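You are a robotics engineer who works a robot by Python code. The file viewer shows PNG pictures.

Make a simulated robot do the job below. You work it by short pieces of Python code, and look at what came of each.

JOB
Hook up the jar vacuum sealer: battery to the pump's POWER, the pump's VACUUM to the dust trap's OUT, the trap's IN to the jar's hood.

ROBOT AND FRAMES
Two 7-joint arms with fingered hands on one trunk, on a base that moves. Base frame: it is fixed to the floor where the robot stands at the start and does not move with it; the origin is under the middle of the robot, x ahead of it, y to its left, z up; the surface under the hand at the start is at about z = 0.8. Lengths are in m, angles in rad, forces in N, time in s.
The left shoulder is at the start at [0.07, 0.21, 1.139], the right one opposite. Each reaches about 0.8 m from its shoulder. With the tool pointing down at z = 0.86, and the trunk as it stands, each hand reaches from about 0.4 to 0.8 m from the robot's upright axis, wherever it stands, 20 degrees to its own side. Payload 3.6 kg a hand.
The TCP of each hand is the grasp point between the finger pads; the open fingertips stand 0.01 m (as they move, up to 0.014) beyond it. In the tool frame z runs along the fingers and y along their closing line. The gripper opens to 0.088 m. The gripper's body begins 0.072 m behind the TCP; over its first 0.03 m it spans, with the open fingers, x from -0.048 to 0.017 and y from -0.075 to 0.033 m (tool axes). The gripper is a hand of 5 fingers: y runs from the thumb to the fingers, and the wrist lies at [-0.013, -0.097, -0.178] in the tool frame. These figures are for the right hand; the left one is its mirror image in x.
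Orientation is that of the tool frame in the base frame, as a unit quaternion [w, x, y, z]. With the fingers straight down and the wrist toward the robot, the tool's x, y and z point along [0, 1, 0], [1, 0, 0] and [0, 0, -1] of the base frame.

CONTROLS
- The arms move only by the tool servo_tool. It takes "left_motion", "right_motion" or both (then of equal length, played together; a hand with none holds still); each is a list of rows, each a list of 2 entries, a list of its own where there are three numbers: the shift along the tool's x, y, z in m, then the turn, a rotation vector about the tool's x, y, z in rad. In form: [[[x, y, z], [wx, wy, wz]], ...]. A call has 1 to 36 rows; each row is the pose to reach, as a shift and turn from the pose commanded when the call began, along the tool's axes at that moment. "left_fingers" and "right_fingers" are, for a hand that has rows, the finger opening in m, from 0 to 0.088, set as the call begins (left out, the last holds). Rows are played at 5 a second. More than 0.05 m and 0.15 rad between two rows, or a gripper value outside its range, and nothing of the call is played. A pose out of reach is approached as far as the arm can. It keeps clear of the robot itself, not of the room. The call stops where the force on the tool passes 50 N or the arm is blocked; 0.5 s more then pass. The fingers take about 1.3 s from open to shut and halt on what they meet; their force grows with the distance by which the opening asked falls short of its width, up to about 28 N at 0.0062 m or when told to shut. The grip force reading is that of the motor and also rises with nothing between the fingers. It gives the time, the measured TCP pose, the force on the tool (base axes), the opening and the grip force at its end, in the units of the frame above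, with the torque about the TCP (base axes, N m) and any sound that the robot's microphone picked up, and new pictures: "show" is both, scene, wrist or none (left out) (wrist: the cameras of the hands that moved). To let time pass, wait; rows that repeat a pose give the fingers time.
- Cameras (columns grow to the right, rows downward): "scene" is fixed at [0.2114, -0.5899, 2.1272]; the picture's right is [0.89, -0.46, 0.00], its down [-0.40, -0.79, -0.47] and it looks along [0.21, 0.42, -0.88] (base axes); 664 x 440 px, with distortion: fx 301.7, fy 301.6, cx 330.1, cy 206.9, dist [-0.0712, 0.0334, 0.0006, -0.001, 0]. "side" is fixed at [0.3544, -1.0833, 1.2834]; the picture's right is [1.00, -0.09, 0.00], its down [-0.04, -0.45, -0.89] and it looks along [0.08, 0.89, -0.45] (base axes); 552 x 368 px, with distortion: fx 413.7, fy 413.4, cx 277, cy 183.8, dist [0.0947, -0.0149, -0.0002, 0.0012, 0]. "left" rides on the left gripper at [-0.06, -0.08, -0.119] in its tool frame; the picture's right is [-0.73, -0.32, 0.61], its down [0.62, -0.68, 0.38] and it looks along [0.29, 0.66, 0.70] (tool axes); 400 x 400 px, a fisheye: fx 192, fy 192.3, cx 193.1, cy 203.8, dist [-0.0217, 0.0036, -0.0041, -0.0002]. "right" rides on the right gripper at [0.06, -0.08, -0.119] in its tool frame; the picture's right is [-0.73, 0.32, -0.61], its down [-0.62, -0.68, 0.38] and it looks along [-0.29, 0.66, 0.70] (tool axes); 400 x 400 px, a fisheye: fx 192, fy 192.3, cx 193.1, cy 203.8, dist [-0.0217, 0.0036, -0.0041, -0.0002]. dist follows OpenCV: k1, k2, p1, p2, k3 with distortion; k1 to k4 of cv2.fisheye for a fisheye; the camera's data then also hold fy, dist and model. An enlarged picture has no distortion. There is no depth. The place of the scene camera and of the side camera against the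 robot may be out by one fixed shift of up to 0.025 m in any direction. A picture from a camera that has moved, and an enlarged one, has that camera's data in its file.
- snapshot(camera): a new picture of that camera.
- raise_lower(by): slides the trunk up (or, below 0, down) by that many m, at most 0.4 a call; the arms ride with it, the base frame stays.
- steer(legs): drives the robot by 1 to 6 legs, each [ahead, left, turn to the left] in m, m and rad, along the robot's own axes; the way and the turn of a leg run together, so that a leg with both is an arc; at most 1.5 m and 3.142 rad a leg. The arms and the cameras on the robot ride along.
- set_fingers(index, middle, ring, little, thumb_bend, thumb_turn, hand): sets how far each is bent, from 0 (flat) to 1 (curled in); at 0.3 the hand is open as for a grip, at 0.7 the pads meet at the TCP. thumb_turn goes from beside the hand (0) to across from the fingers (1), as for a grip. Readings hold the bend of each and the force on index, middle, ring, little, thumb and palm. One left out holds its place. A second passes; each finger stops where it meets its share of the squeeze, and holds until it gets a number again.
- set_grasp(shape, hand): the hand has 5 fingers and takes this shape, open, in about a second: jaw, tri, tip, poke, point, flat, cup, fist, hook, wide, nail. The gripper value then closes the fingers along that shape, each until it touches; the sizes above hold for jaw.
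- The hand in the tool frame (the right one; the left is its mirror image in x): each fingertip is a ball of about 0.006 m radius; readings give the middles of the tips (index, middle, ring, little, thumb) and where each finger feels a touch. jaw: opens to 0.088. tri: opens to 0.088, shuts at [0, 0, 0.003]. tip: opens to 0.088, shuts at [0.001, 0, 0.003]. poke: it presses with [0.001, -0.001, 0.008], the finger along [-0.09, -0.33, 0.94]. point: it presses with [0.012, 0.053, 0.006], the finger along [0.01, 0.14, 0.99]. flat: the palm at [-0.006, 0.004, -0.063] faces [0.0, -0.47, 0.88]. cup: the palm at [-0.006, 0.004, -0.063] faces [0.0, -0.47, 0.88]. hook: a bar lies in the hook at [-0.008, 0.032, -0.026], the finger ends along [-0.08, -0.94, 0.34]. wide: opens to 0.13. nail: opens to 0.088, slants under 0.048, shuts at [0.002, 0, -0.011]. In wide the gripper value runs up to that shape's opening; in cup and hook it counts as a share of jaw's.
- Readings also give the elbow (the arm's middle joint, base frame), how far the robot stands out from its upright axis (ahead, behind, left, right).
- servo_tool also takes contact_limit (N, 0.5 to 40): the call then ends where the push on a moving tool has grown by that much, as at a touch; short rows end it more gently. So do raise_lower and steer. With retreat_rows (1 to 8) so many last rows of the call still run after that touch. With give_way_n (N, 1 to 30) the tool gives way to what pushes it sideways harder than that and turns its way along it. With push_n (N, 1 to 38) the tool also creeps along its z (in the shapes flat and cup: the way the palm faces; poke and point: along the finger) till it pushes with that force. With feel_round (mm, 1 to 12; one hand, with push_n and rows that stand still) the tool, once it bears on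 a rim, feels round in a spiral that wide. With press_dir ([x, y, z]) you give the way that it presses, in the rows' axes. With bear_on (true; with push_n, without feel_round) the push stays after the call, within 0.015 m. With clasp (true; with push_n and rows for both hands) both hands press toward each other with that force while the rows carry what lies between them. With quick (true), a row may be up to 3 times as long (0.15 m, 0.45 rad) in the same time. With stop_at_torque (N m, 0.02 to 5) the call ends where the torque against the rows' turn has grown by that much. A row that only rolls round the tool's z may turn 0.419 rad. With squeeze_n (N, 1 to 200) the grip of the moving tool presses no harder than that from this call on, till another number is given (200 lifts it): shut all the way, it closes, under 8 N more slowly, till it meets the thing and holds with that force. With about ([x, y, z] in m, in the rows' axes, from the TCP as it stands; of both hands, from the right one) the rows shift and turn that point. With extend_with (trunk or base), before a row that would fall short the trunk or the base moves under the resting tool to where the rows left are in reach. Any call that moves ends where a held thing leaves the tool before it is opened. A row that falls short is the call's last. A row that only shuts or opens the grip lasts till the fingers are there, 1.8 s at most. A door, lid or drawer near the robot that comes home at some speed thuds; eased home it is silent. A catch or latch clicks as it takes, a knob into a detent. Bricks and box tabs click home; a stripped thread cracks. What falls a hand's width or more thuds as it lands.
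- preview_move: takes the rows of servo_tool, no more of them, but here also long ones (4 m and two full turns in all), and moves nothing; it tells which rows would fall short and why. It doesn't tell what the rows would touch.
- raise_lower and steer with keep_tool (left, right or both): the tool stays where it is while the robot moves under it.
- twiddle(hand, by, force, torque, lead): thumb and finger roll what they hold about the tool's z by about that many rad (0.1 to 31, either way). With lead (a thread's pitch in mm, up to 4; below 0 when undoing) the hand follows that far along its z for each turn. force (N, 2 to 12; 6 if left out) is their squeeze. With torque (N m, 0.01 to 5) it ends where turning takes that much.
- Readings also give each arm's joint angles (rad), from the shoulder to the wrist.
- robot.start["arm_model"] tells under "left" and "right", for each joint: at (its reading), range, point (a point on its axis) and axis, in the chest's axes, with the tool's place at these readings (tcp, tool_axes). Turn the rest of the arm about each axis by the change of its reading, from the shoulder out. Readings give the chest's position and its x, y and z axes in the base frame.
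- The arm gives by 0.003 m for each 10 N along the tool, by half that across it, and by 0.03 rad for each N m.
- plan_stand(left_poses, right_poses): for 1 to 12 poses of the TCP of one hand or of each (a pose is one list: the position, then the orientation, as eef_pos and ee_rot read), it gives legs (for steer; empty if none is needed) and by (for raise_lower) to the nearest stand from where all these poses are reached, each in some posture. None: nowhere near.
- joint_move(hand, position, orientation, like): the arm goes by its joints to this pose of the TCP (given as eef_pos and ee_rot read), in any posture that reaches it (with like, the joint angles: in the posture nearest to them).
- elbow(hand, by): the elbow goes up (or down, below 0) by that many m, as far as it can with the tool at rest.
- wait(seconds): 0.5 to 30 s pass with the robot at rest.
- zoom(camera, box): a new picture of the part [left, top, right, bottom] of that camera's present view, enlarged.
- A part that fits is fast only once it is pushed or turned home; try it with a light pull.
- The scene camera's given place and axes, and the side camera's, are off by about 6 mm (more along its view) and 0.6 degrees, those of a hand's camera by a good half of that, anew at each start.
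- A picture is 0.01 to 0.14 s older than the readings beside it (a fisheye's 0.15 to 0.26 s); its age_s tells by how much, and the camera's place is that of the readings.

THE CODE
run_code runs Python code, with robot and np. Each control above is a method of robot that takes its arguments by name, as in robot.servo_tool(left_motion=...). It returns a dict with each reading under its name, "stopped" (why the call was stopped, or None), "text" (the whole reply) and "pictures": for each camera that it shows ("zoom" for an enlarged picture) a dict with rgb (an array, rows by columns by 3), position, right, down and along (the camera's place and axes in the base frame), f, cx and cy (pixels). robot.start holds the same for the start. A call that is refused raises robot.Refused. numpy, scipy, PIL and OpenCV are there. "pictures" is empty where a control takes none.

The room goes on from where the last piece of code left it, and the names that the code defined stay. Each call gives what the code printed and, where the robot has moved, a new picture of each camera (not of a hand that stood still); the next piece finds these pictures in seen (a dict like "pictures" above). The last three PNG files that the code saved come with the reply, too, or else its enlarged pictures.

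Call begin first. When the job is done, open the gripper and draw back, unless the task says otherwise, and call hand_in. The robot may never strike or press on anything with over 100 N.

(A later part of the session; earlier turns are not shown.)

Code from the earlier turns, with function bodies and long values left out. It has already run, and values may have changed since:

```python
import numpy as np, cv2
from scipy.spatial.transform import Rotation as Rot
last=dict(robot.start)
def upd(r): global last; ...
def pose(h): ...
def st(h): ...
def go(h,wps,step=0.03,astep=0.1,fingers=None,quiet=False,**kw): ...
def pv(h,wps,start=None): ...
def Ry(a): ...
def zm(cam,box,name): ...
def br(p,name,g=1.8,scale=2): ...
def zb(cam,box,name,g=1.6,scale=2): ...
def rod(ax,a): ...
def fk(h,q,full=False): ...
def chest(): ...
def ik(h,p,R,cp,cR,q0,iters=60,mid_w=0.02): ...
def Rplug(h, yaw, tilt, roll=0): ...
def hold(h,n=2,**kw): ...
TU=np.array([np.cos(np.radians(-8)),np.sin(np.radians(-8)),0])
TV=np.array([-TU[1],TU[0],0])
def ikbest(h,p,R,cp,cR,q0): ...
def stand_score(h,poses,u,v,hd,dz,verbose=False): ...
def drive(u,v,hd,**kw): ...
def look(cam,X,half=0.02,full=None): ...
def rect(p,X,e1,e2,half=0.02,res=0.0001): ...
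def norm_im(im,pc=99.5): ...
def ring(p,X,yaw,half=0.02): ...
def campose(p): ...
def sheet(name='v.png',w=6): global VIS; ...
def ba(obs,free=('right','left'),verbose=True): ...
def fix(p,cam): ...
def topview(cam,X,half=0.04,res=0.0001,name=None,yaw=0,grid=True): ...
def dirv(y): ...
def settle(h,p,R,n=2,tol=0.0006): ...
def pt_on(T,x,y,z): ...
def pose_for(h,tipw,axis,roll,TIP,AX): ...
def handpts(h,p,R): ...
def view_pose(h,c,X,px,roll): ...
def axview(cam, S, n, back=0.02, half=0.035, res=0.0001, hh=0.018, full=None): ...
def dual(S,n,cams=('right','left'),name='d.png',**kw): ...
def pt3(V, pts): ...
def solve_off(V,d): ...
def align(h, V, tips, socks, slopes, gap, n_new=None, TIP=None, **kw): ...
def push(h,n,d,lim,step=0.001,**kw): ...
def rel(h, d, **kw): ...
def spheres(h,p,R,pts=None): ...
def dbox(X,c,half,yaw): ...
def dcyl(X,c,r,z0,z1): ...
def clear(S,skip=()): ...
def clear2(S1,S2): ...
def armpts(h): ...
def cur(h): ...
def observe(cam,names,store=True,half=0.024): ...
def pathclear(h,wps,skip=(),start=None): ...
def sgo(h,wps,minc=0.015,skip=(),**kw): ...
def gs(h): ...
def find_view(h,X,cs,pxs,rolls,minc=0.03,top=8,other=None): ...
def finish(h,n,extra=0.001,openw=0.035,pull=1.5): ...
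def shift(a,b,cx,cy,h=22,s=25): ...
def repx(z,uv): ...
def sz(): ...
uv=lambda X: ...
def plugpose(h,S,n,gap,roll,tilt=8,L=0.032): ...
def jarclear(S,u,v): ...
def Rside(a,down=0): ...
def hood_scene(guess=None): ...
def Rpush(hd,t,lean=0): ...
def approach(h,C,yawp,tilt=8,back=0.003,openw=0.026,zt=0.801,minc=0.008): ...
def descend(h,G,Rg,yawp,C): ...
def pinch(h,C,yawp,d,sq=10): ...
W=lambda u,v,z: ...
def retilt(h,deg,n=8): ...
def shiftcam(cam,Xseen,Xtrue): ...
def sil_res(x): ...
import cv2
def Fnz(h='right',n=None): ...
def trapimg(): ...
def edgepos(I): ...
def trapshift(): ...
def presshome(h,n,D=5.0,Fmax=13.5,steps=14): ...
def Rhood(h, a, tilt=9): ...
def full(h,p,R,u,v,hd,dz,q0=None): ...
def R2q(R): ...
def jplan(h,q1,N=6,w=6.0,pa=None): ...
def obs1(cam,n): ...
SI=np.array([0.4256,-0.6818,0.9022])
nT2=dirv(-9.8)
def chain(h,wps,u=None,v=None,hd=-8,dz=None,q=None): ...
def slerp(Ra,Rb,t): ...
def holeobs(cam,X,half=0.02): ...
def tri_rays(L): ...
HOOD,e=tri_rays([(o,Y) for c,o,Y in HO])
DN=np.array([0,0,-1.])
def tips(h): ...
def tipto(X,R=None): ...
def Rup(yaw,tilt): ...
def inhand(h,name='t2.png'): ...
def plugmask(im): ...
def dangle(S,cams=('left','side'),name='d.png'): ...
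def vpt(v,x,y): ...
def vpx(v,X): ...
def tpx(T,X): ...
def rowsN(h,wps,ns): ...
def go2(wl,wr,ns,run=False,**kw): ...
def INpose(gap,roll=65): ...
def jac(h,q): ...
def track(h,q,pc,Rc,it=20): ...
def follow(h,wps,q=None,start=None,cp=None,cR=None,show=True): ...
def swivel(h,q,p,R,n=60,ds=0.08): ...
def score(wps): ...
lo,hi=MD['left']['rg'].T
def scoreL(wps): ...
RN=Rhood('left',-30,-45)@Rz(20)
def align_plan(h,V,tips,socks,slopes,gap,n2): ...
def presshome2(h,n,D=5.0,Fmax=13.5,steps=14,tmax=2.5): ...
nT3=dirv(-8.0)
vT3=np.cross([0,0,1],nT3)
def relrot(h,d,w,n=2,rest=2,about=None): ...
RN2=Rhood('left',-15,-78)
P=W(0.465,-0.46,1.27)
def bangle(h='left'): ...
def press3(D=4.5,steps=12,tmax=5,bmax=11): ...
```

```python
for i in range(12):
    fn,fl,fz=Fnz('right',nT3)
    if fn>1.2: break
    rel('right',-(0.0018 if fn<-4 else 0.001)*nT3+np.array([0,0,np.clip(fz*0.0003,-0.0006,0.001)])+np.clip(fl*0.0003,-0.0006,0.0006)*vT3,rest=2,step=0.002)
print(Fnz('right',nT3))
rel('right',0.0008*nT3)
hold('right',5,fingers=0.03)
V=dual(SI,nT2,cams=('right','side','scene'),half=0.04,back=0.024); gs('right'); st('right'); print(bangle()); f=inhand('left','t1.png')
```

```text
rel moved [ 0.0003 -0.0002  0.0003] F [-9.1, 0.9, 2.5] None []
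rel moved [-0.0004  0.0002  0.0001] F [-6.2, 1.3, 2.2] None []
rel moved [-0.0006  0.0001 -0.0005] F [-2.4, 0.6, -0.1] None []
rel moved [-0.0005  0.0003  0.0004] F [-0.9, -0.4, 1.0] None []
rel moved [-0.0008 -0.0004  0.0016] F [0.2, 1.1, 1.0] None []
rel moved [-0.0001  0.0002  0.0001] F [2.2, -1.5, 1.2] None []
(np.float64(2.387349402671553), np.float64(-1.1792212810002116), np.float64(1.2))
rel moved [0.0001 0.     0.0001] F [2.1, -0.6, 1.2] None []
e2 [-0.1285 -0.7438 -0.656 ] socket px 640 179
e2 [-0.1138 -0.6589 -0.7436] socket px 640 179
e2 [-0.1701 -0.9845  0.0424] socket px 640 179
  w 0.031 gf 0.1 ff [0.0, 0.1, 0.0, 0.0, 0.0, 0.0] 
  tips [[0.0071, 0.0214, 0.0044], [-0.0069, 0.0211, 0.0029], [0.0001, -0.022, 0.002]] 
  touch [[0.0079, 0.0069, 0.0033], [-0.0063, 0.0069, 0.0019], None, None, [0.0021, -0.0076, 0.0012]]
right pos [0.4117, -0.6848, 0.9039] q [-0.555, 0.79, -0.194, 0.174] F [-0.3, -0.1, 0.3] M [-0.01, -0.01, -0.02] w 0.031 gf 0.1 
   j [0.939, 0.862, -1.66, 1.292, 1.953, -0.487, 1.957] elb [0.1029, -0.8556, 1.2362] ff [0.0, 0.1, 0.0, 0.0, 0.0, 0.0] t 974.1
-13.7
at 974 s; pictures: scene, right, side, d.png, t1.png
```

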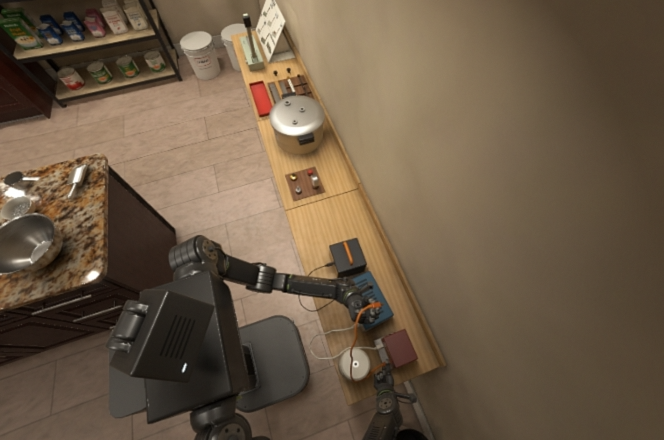

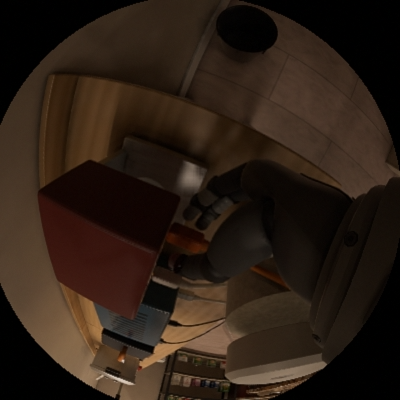

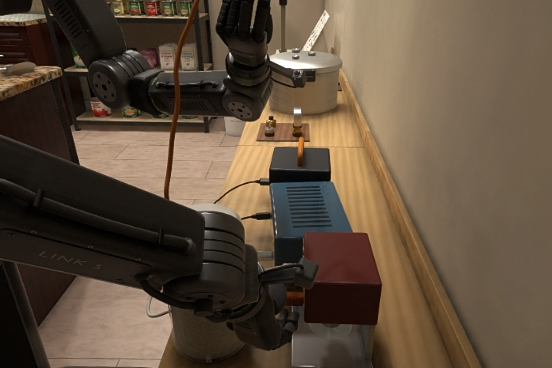

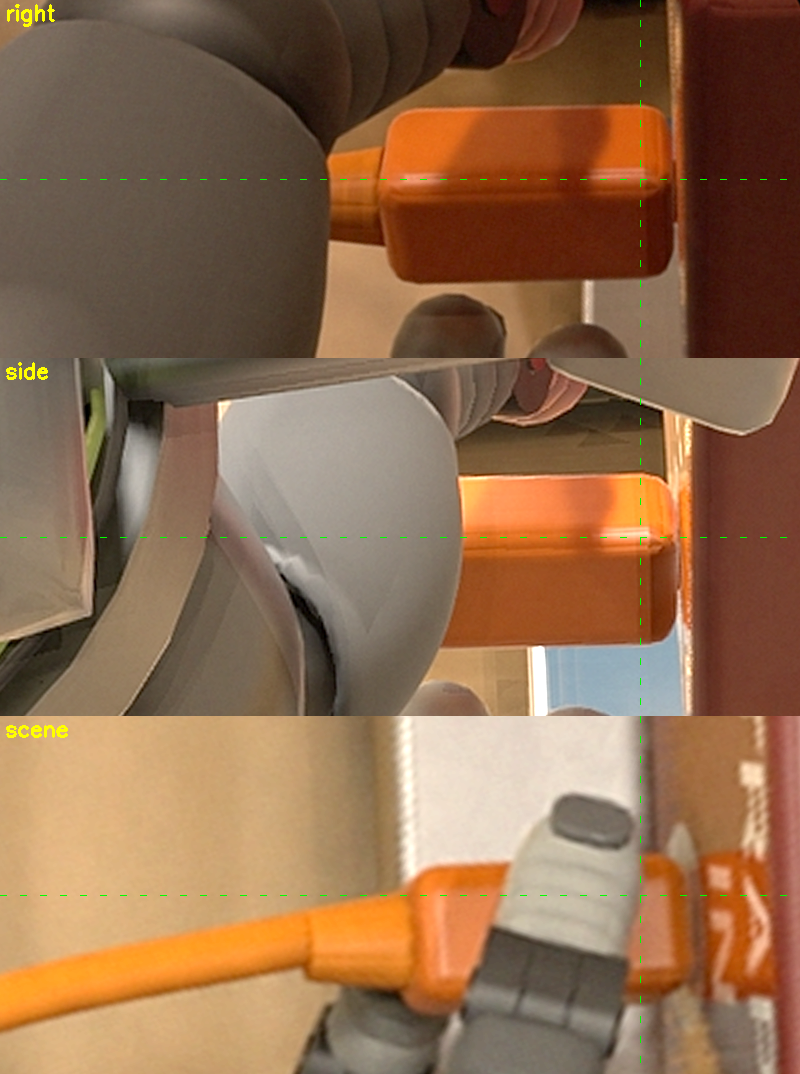

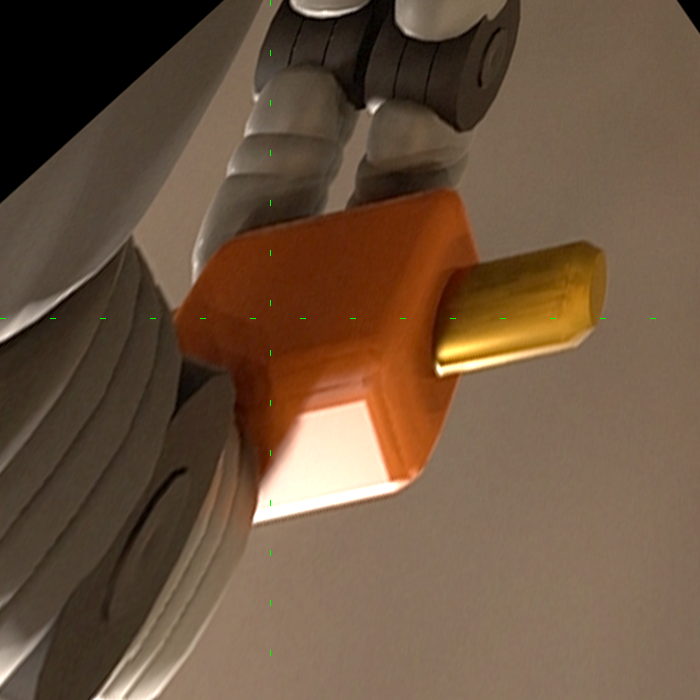

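```python
p,R=pose('right'); d=-R[:,2]+0.25*nT3; 
go('right',[(p+0.02*d,R),(p+0.05*d,R)],step=0.008,contact_limit=4)
p,R=pose('right')
sgo('right',[(p-0.05*TV+0.01*TU+[0,0,0.03],R),(W(0.50,-0.78,1.05),R)],step=0.02,minc=0.01)
print(bangle()); f=inhand('left','t1.png')
br(look('scene',W(0.42,-0.56,1.1),0.18),'z1.png',1.2,1.4)
br(look('right',W(0.42,-0.54,1.15),0.2),'z2.png',1.6,1.4)
```

```text
right pos [0.4005, -0.7256, 0.9187] q [-0.555, 0.79, -0.194, 0.174] F [-0.7, -0.4, -0.5] M [-0.01, -0.01, 0.0] w 0.031 gf 0.1 
   j [0.915, 0.96, -1.59, 1.309, 2.014, -0.56, 1.847] elb [0.0801, -0.8743, 1.2456] ff [0.0, 0.0, 0.1, 0.0, 0.1, 0.1] t 976.5
right pos [0.384, -0.8442, 1.0502] q [-0.555, 0.79, -0.194, 0.174] F [-0.2, 0.0, 0.0] M [-0.02, 0.0, 0.03] w 0.031 gf 0.1 
   j [1.07, 1.253, -1.459, 1.358, 2.119, -0.922, 1.733] elb [0.0252, -0.914, 1.3137] ff [0.0, 0.0, 0.0, 0.0, 0.0, 0.0] t 979.2
  clr (0.019, 'trap') 0.278 now (0.159, 'trap') []
-11.0
at 979 s; pictures: scene, right, side, t1.png, z1.png, z2.png
```

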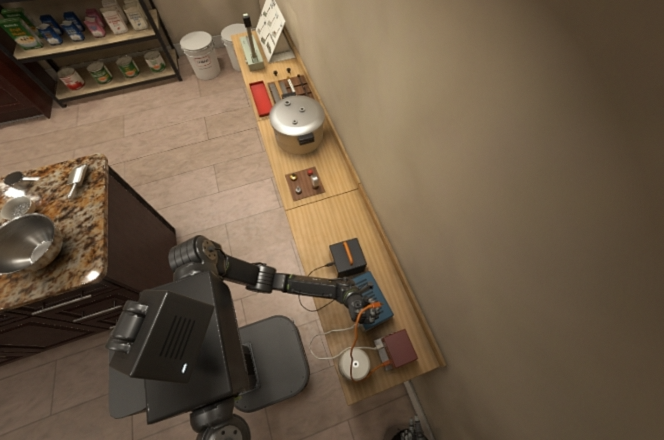

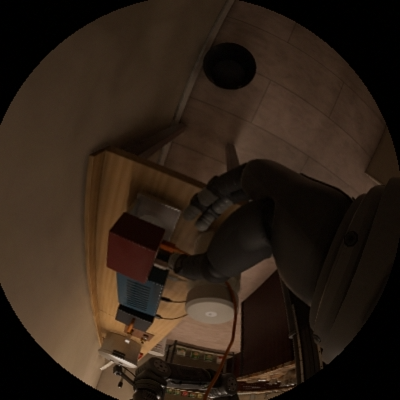

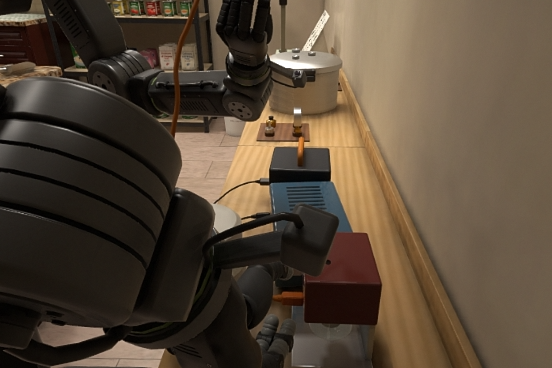

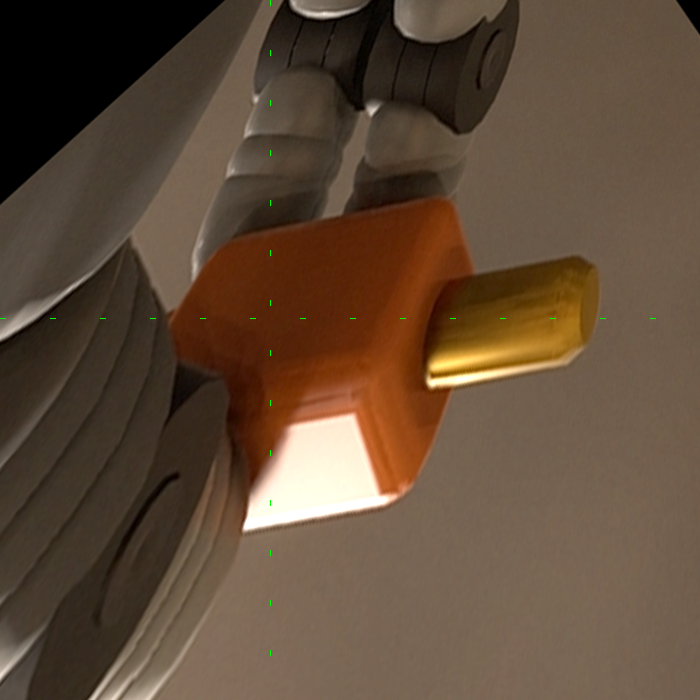

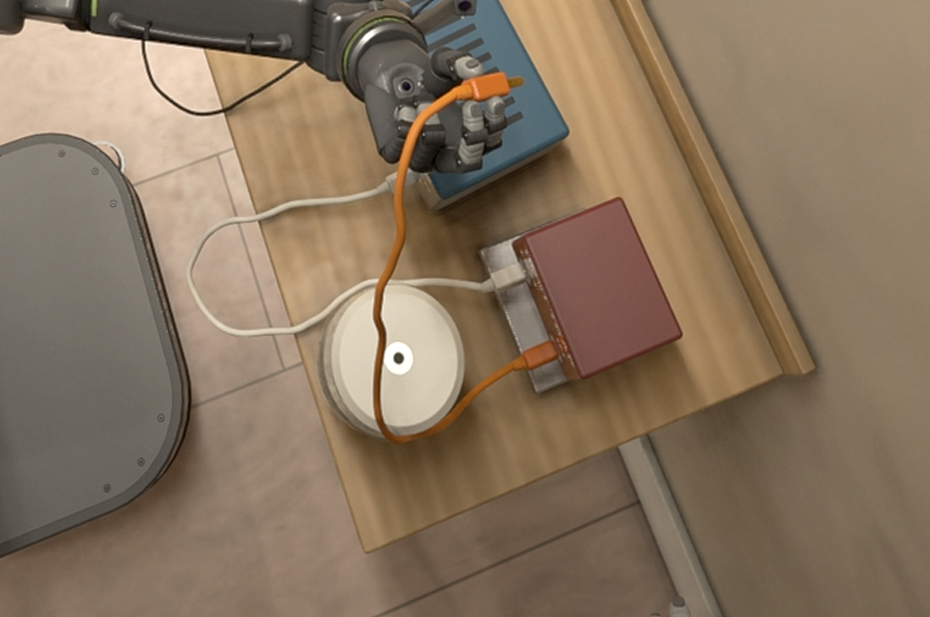

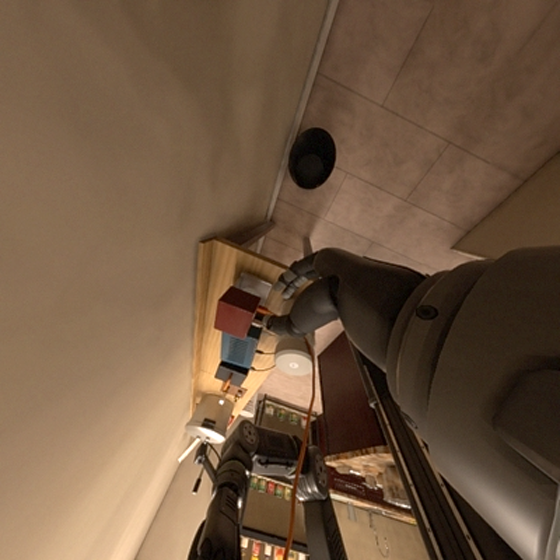

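```python
cp,cR=chest(); RHd=Rhood('left',-40,12); oth=spheres('left',HOOD+[0,0,0.03],RHd)
osd=fix(robot.snapshot(camera='side')['pictures']['side'],'side')['position']
def los(S,a,b):
    d=b-a; t=np.clip(((S[:,:3]-a)@d)/(d@d),0,1); return float((np.linalg.norm(a+t[:,None]*d-S[:,:3],axis=1)-S[:,3]).min())
out=[]; q0=np.array(last['right_joint angles'])
for c in (W(0.56,-0.64,1.05),W(0.60,-0.62,1.07),W(0.60,-0.68,1.08),W(0.56,-0.70,1.07),W(0.62,-0.64,1.14)):
  for px in ((110,330),(200,345),(70,250),(90,120),(200,70)):
    for roll in range(-180,180,30):
        p,R=view_pose('right',c,HOOD+[0,0,0.015],px,roll); S=spheres('right',p,R)
        if clear(S)[0]<0.025 or clear2(S,oth)<0.03 or los(S,osd,HOOD+[0,0,0.01])<0.0: continue
        if Rot.from_matrix(pose('right')[1].T@R).magnitude()>1.6: continue
        q=follow('right',[(p,R)],show=False); mg=min((q-lo).min(),(hi-q).min())
        pp,RR,P,_=fk('right',q,True); Pw=(cR@P.T).T+cp
        if np.linalg.norm(cR@pp+cp-p)>0.003: continue
        S=spheres('right',p,R,Pw); out.append((round(float(mg),2),uv(c).round(2),c[2],px,roll,uv(p).round(2),p[2].round(2),clear(S),clear2(S,oth),round(los(S,osd,HOOD+[0,0,0.01]),3),p,R))
out.sort(key=lambda x:-min(x[0],0.4)-5*min(x[9],0.02))
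for o in out[:12]: print(o[:10])
```

```text
(0.13, array([ 0.62, -0.64]), np.float64(1.14), (200, 345), -120, array([ 0.55, -0.62]), np.float64(1.0), (0.026, 'trap'), 0.129, 0.06)
(0.28, array([ 0.56, -0.7 ]), np.float64(1.07), (200, 345), -120, array([ 0.48, -0.64]), np.float64(0.95), (0.025, 'trap'), 0.095, -0.016)
(0.01, array([ 0.56, -0.7 ]), np.float64(1.07), (200, 345), -90, array([ 0.45, -0.67]), np.float64(0.96), (0.035, 'jar'), 0.09, 0.02)
(-0.03, array([ 0.62, -0.64]), np.float64(1.14), (200, 345), -90, array([ 0.53, -0.65]), np.float64(1.01), (0.045, 'trap'), 0.133, 0.084)
(-0.08, array([ 0.6 , -0.68]), np.float64(1.08), (200, 345), -90, array([ 0.49, -0.67]), np.float64(0.97), (0.032, 'trap'), 0.114, 0.047)
(-0.0, array([ 0.56, -0.7 ]), np.float64(1.07), (110, 330), -150, array([ 0.46, -0.67]), np.float64(0.95), (0.042, 'jar'), 0.097, -0.023)
(-0.22, array([ 0.62, -0.64]), np.float64(1.14), (110, 330), -120, array([ 0.52, -0.69]), np.float64(1.03), (0.075, 'trap'), 0.138, 0.093)
(-0.21, array([ 0.56, -0.7 ]), np.float64(1.07), (110, 330), -120, array([ 0.43, -0.7 ]), np.float64(0.98), (0.049, 'jar'), 0.091, 0.013)
(-0.25, array([ 0.56, -0.64]), np.float64(1.05), (200, 70), -60, array([ 0.5 , -0.49]), np.float64(1.05), (0.065, 'jar'), 0.071, 0.061)
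(-0.26, array([ 0.62, -0.64]), np.float64(1.14), (200, 70), -30, array([ 0.58, -0.51]), np.float64(1.06), (0.057, 'wall'), 0.141, 0.155)
(-0.27, array([ 0.62, -0.64]), np.float64(1.14), (200, 70), -60, array([ 0.55, -0.5 ]), np.float64(1.12), (0.07, 'wall'), 0.139, 0.126)
(-0.24, array([ 0.56, -0.7 ]), np.float64(1.07), (200, 70), -90, array([ 0.51, -0.56]), np.float64(1.12), (0.102, 'jar'), 0.099, 0.012)
at 979 s; pictures: none, as the robot has not moved
```

```python
out=[]
for c in (W(0.60,-0.66,1.12),W(0.62,-0.66,1.15),W(0.60,-0.70,1.12),W(0.62,-0.69,1.16),W(0.64,-0.68,1.13)):
  for px in ((200,345),(240,350),(160,350),(200,370)):
    for roll in (-150,-135,-120,-105):
        p,R=view_pose('right',c,HOOD+[0,0,0.015],px,roll); S=spheres('right',p,R)
        if clear(S)[0]<0.025 or clear2(S,oth)<0.03 or los(S,osd,HOOD+[0,0,0.01])<0.0: continue
        q=follow('right',[(p,R)],show=False); mg=min((q-lo).min(),(hi-q).min())
        pp,RR,P,_=fk('right',q,True); Pw=(cR@P.T).T+cp
        if np.linalg.norm(cR@pp+cp-p)>0.003: continue
        S=spheres('right',p,R,Pw); out.append((round(float(mg),2),uv(c).round(2),c[2],px,roll,uv(p).round(2),p[2].round(2),clear(S),clear2(S,oth),round(los(S,osd,HOOD+[0,0,0.01]),3),p,R))
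out.sort(key=lambda x:-min(x[0],0.4)-10*min(x[9],0.025))
for o in out[:6]: print(o[:10])
pVw,RVw=out[0][10:]
pv('right',[(pVw+[0,-0.04,0.04],RVw),(pVw,RVw)]); print(pathclear('right',[(pVw+[0,-0.04,0.04],RVw),(pVw,RVw)]))
```

```text
(0.37, array([ 0.62, -0.69]), np.float64(1.16), (240, 350), -120, array([ 0.58, -0.63]), np.float64(1.02), (0.045, 'trap'), 0.164, 0.04)
(0.33, array([ 0.62, -0.66]), np.float64(1.15), (240, 350), -120, array([ 0.57, -0.6 ]), np.float64(1.01), (0.03, 'trap'), 0.149, 0.044)
(0.32, array([ 0.62, -0.69]), np.float64(1.16), (200, 370), -120, array([ 0.58, -0.65]), np.float64(1.01), (0.042, 'trap'), 0.169, 0.044)
(0.32, array([ 0.62, -0.69]), np.float64(1.16), (240, 350), -135, array([ 0.58, -0.61]), np.float64(1.03), (0.043, 'trap'), 0.161, 0.024)
(0.31, array([ 0.62, -0.69]), np.float64(1.16), (240, 350), -105, array([ 0.57, -0.65]), np.float64(1.02), (0.045, 'trap'), 0.162, 0.06)
(0.3, array([ 0.62, -0.66]), np.float64(1.15), (240, 350), -105, array([ 0.56, -0.63]), np.float64(1.01), (0.032, 'trap'), 0.151, 0.063)
every row is in reach
right fingertips at the last pose, as now bent (base frame): [[0.497, -0.708, 1.005], [0.483, -0.709, 1.003], [0.461, -0.743, 1.045], [0.451, -0.747, 1.047], [0.48, -0.69, 1.042]]
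((0.045, 'trap'), 0.218)
at 979 s; pictures: scene, side
```

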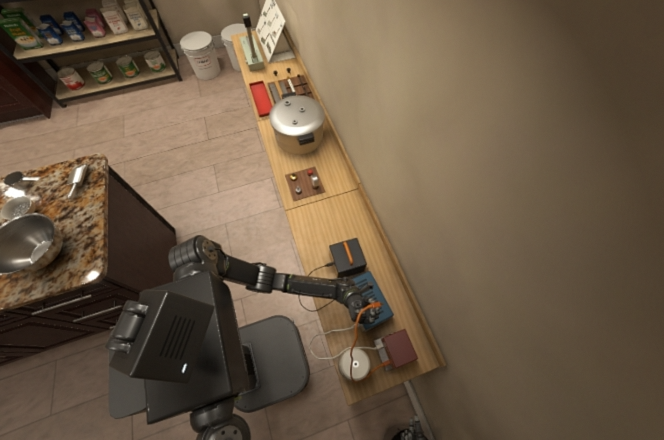

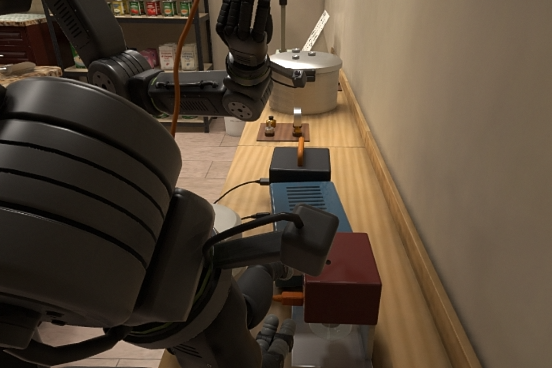

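```python
pVw,RVw=out[1][10:]
sgo('right',[(pVw+[0,-0.04,0.04],RVw),(pVw,RVw)],step=0.02)
b0=bangle()
for i in range(8):
    r=rel('left',np.array([0,0,0.012]),step=0.003,rest=1)
    b=bangle(); print('   B',b,'Fz',last['left_force'],last['time_s'])
    if b>b0+8 or last['left_force'][2]<-1.8 or r['stopped']: break
f=inhand('left','t1.png'); br(look('scene',W(0.42,-0.56,1.1),0.18),'z1.png',1.2,1.4)
```

```text
right pos [0.4814, -0.6761, 1.0148] q [-0.524, 0.841, 0.127, 0.048] F [-0.1, 0.2, 0.2] M [-0.03, -0.02, 0.03] w 0.031 gf 0.0 
   j [1.196, 0.66, -1.536, 0.96, 1.948, -1.079, 1.321] elb [0.1745, -0.8171, 1.2757] ff [0.0, 0.0, 0.0, 0.1, 0.0, 0.0] t 982.1
  clr (0.03, 'trap') 0.202 now (0.031, 'trap') []
rel moved [-0.0005 -0.0015  0.0127] F [0.4, 0.0, 0.4] None []
   B -13.8 Fz [0.4, 0.0, 0.4] 983.2
rel moved [0.0006 0.0003 0.0112] F [0.1, 0.6, -0.7] None []
   B -4.4 Fz [0.1, 0.6, -0.7] 985.4
rel moved [-0.0008  0.0008  0.0118] F [0.5, -0.3, -0.9] None []
   B -6.2 Fz [0.5, -0.3, -0.9] 986.8
rel moved [ 0.0013 -0.0002  0.0135] F [-0.1, 0.4, 0.0] None []
   B -7.5 Fz [-0.1, 0.4, 0.0] 988.1
rel moved [-0.0007 -0.0004  0.0114] F [-0.3, -0.1, -0.2] None []
   B -8.0 Fz [-0.3, -0.1, -0.2] 989.8
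rel moved [0.0002 0.     0.0122] F [0.2, 0.1, -1.1] None []
   B -3.3 Fz [0.2, 0.1, -1.1] 991.1
rel moved [-0.0008  0.0013  0.0113] F [0.4, -0.7, 0.0] None []
   B -4.7 Fz [0.4, -0.7, 0.0] 993.4
rel moved [0.002  0.0007 0.0127] F [-0.1, -1.3, -1.0] None []
   B -0.6 Fz [-0.1, -1.3, -1.0] 994.5
at 997 s; pictures: scene, right, left, side, t1.png, z1.png
```

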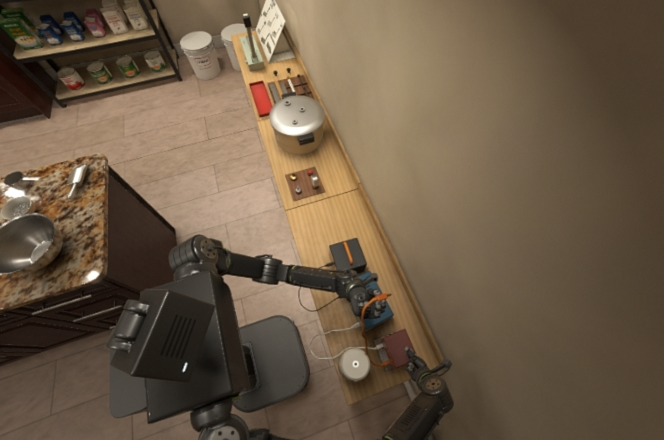

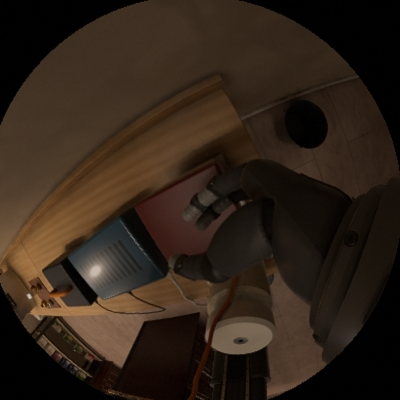

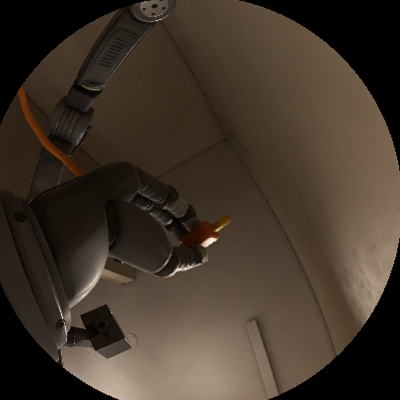

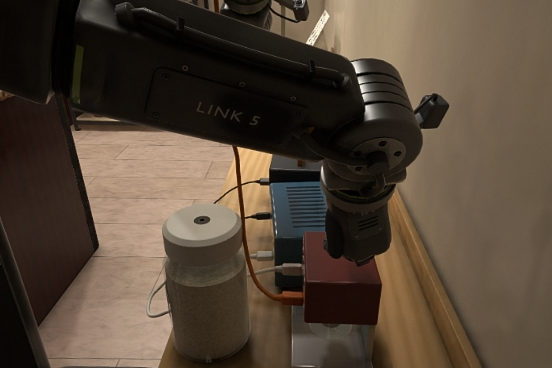

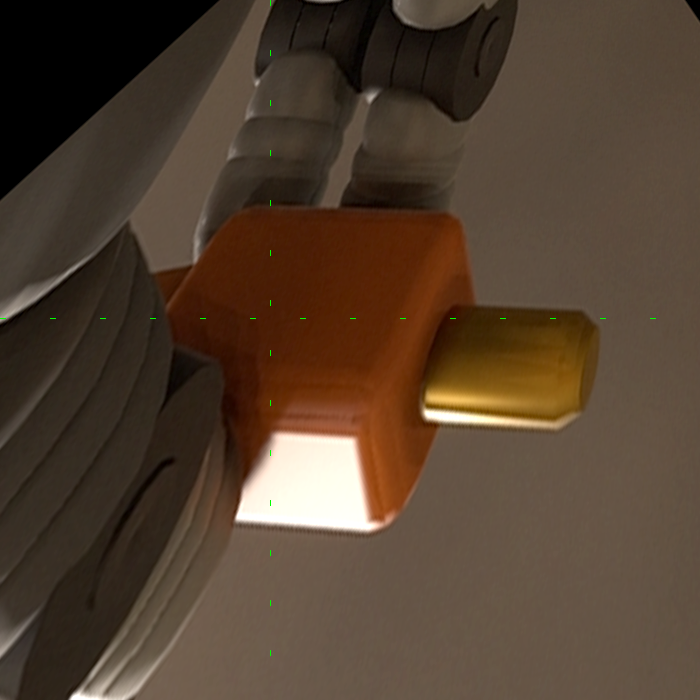

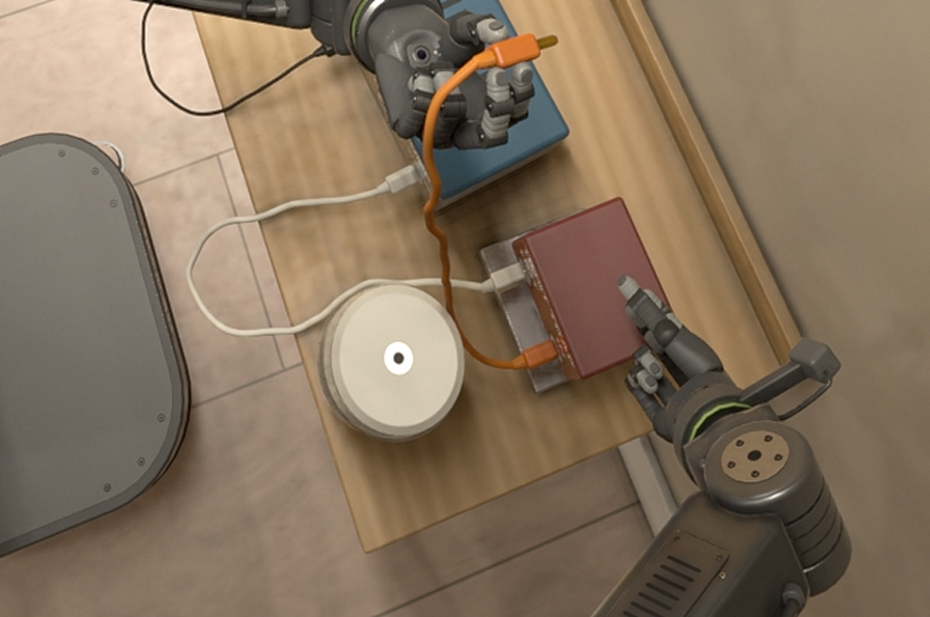

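```python
for i in range(14):
    Fz=last['left_mean force'][2] if i else 0
    r=rel('left',np.array([0,0,0.004 if Fz>-0.9 else 0.0001]),step=0.002,rest=3)
    b=bangle(); print('   B',b,'F',last['left_mean force'],last['time_s'],last['left_gripper_force'])
    if b>15 or last['left_mean force'][2]<-2 or r['stopped']: break
f=inhand('left','t1.png'); br(look('scene',W(0.42,-0.56,1.1),0.18),'z1.png',1.2,1.4); gs('left')
```

```text
rel moved [-0.0021 -0.0008  0.0044] F [0.3, 0.5, -1.1] None []
   B 10.7 F [0.08, -0.19, -0.72] 1001.0 7.6
rel moved [-0.0001  0.0008  0.0026] F [-0.7, -1.2, -1.9] None []
   B 29.4 F [0.38, 0.01, -0.47] 1002.1 7.9
  w 0.0099 gf 7.9 ff [2.8, 5.0, 0.0, 0.1, 6.1, 0.0] 
  tips [[-0.0076, 0.0085, 0.0035], [0.0083, 0.0096, 0.003], [0.0005, -0.0117, 0.0023]] 
  touch [[-0.0065, 0.0042, 0.0032], [0.0058, 0.0073, 0.0035], None, None, [-0.0013, -0.0085, 0.0019]]
at 1002 s; pictures: scene, left, side, t1.png, z1.png
```

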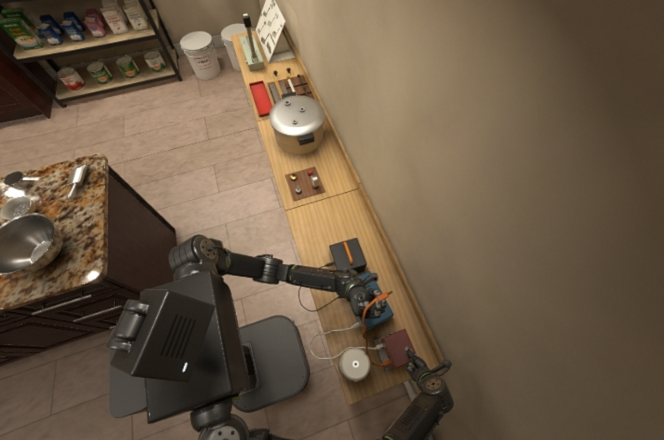

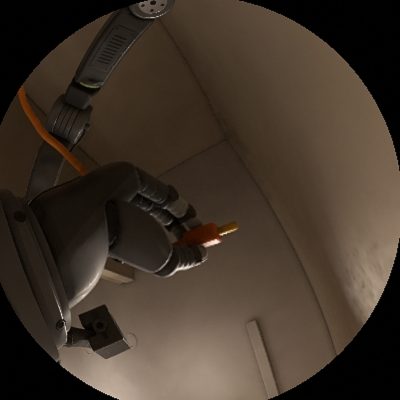

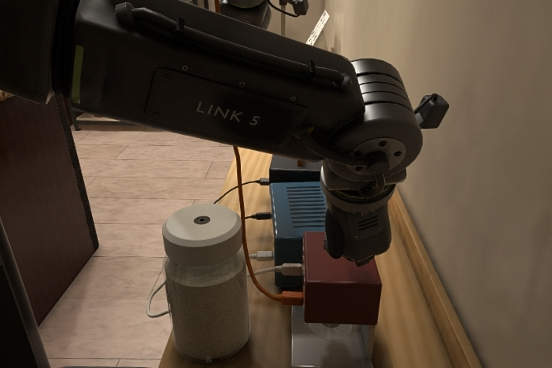

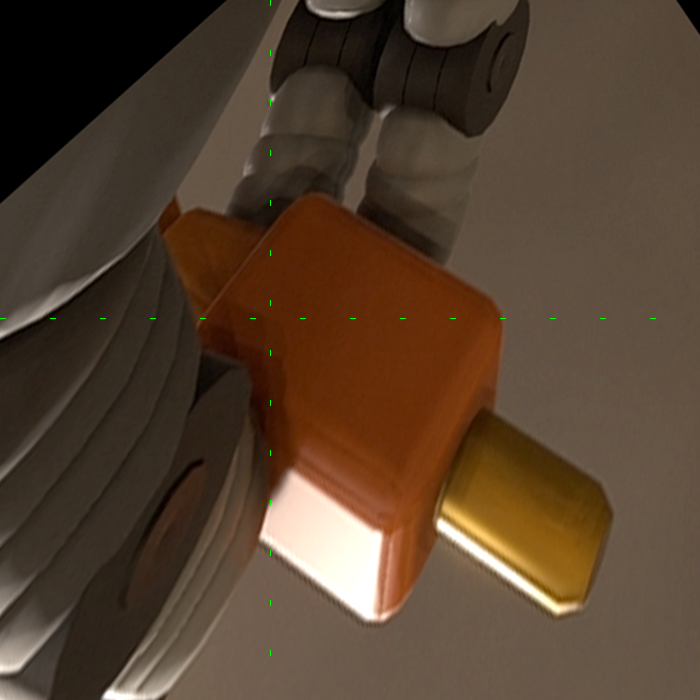

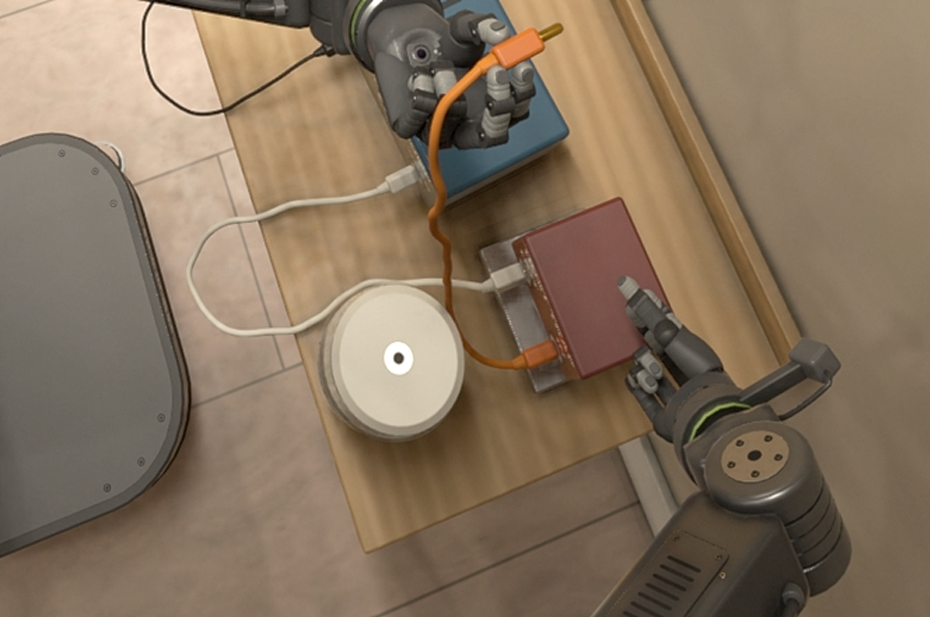

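```python
p,R=pose('left')
go('left',(p+np.array([0,0,-0.05])-0.01*TV,R),step=0.012,quiet=True); gs('left')
f=inhand('left','t1.png')
p,R=pose('left'); T=topview('scene',p,half=0.05,res=0.000125,yaw=-15-90,name='t2.png')
AXl=np.array([-0.93,-0.22,0.28]); AXl/=np.linalg.norm(AXl); TIPl=np.array([0,0,0.002])+0.036*AXl
def hoodpose(gap,a,AX=None,TIP=None):
    AX=AXl if AX is None else AX; TIP=TIPl if TIP is None else TIP
    R=Rhood('left',a,12); ax=R@AX; v=np.cross(ax,DN); R=Rot.from_rotvec(v/max(np.linalg.norm(v),1e-9)*np.arctan2(np.linalg.norm(v),ax@DN)).as_matrix()@R
    return HOOD+[0,0,gap]-R@TIP,R
for a in (-50,-40,-25):
    print(a); follow('left',[(W(0.41,-0.53,1.20),RN),hoodpose(0.07,a),hoodpose(0.0,a),hoodpose(-0.015,a)]); print(clear(spheres('left',*hoodpose(-0.006,a))),clear2(spheres('left',*hoodpose(0.02,a)),cur('right')))
```

```text
w 0.0099 gf 8.0 ff [3.0, 4.8, 0.0, 0.1, 6.1, 0.0] 
  tips [[-0.0076, 0.0085, 0.0035], [0.0083, 0.0096, 0.003], [0.0005, -0.0117, 0.0023]] 
  touch [[-0.0061, 0.0051, 0.0033], [0.0062, 0.0077, 0.0027], None, None, [-0.0009, -0.0084, 0.0021]]
-50
    [ 0.41 -0.53] 1.2 [ 0.12  0.14 -0.81  1.83 -0.56  0.28 -1.51] mg 0.54 elb z 1.07
    [ 0.39 -0.58] 1.1 [ 0.88  0.4  -1.54  1.81  0.32 -0.02 -0.64] mg 0.70 elb z 1.18
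    [ 0.39 -0.58] 1.03 [ 0.77  0.35 -1.57  1.6   0.26  0.15 -0.7 ] mg 0.75 elb z 1.15
    [ 0.39 -0.58] 1.02 [ 0.75  0.33 -1.57  1.55  0.26  0.19 -0.71] mg 0.73 elb z 1.15
(0.012, 'jar') 0.152
-40
    [ 0.41 -0.53] 1.2 [ 0.12  0.14 -0.81  1.83 -0.56  0.28 -1.51] mg 0.54 elb z 1.07
    [ 0.39 -0.58] 1.1 [ 0.59  0.34 -1.3   1.88  0.25 -0.24 -0.8 ] mg 0.63 elb z 1.13
    [ 0.39 -0.58] 1.03 [ 0.51  0.31 -1.33  1.68  0.2  -0.04 -0.84] mg 0.71 elb z 1.11
    [ 0.39 -0.58] 1.02 [ 0.5   0.3  -1.33  1.62  0.19  0.01 -0.85] mg 0.70 elb z 1.11
(0.012, 'jar') 0.154
-25
    [ 0.41 -0.53] 1.2 [ 0.12  0.14 -0.81  1.83 -0.56  0.28 -1.51] mg 0.54 elb z 1.07
    [ 0.39 -0.58] 1.1 [ 0.19  0.13 -1.01  1.93  0.01 -0.44 -1.  ] mg 0.53 elb z 1.07
    [ 0.39 -0.58] 1.03 [ 0.14  0.13 -1.01  1.72 -0.02 -0.21 -1.01] mg 0.53 elb z 1.07
    [ 0.39 -0.58] 1.02 [ 0.13  0.13 -1.01  1.67 -0.03 -0.16 -1.01] mg 0.53 elb z 1.07
(0.012, 'jar') 0.15
at 1004 s; pictures: scene, left, side, t1.png, t2.png
```

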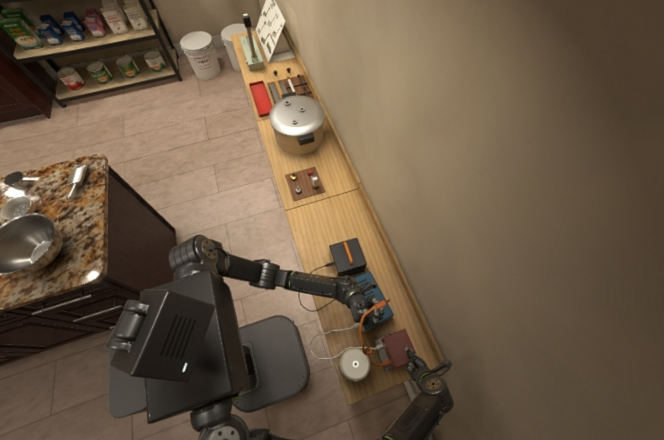

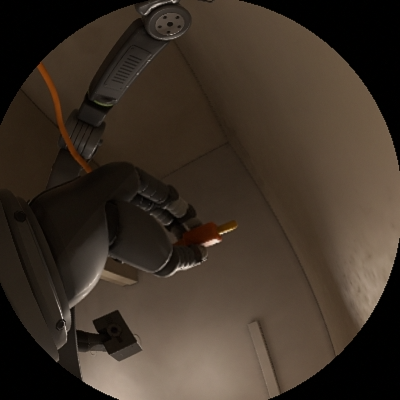

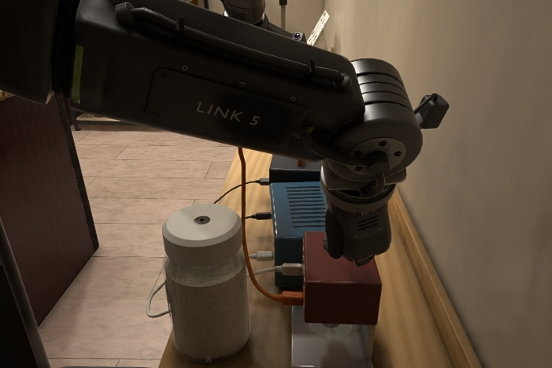

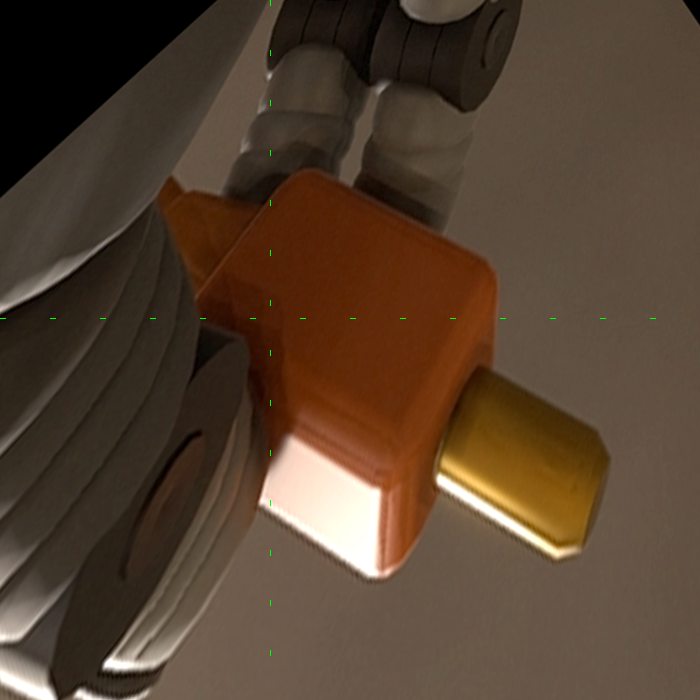

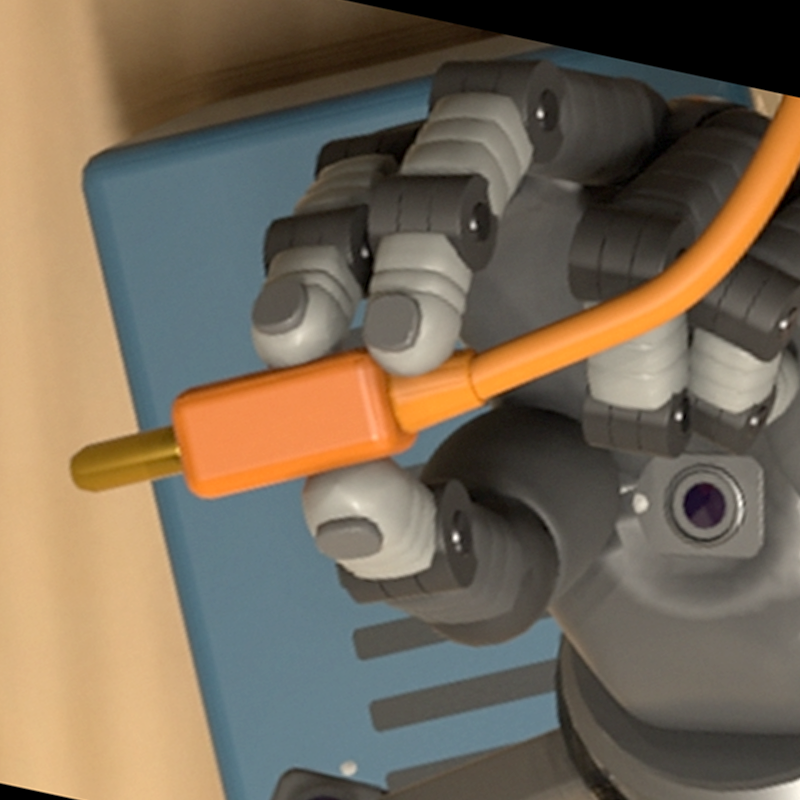

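```python
sgo('left',[(W(0.42,-0.53,1.27),slerp(pose('left')[1],RN,0.5)),(W(0.385,-0.56,1.19),RN)],step=0.016,astep=0.1); gs('left')
f=inhand('left','t1.png'); br(look('scene',W(0.42,-0.58,1.05),0.18),'z1.png',1.2,1.4)
```

```text
left pos [0.3037, -0.6091, 1.1902] q [0.081, 0.346, -0.165, 0.92] F [0.1, -0.8, -0.6] M [0.01, 0.02, 0.01] w 0.0099 gf 7.3 
   j [0.056, 0.065, -0.846, 1.798, -0.604, 0.288, -1.569] elb [0.0524, -0.2078, 1.0633] ff [3.4, 4.8, 0.0, 0.1, 6.2, 0.0] t 1006.7
  clr (0.098, 'jar') 0.147 now (0.099, 'jar') []
  w 0.0099 gf 7.3 ff [3.4, 4.8, 0.0, 0.1, 6.2, 0.0] 
  tips [[-0.0076, 0.0085, 0.0035], [0.0083, 0.0096, 0.003], [0.0005, -0.0117, 0.0023]] 
  touch [[-0.006, 0.0049, 0.003], [0.0057, 0.0073, 0.0021], None, None, [-0.0008, -0.0082, 0.0018]]
at 1007 s; pictures: scene, left, side, t1.png, z1.png
```

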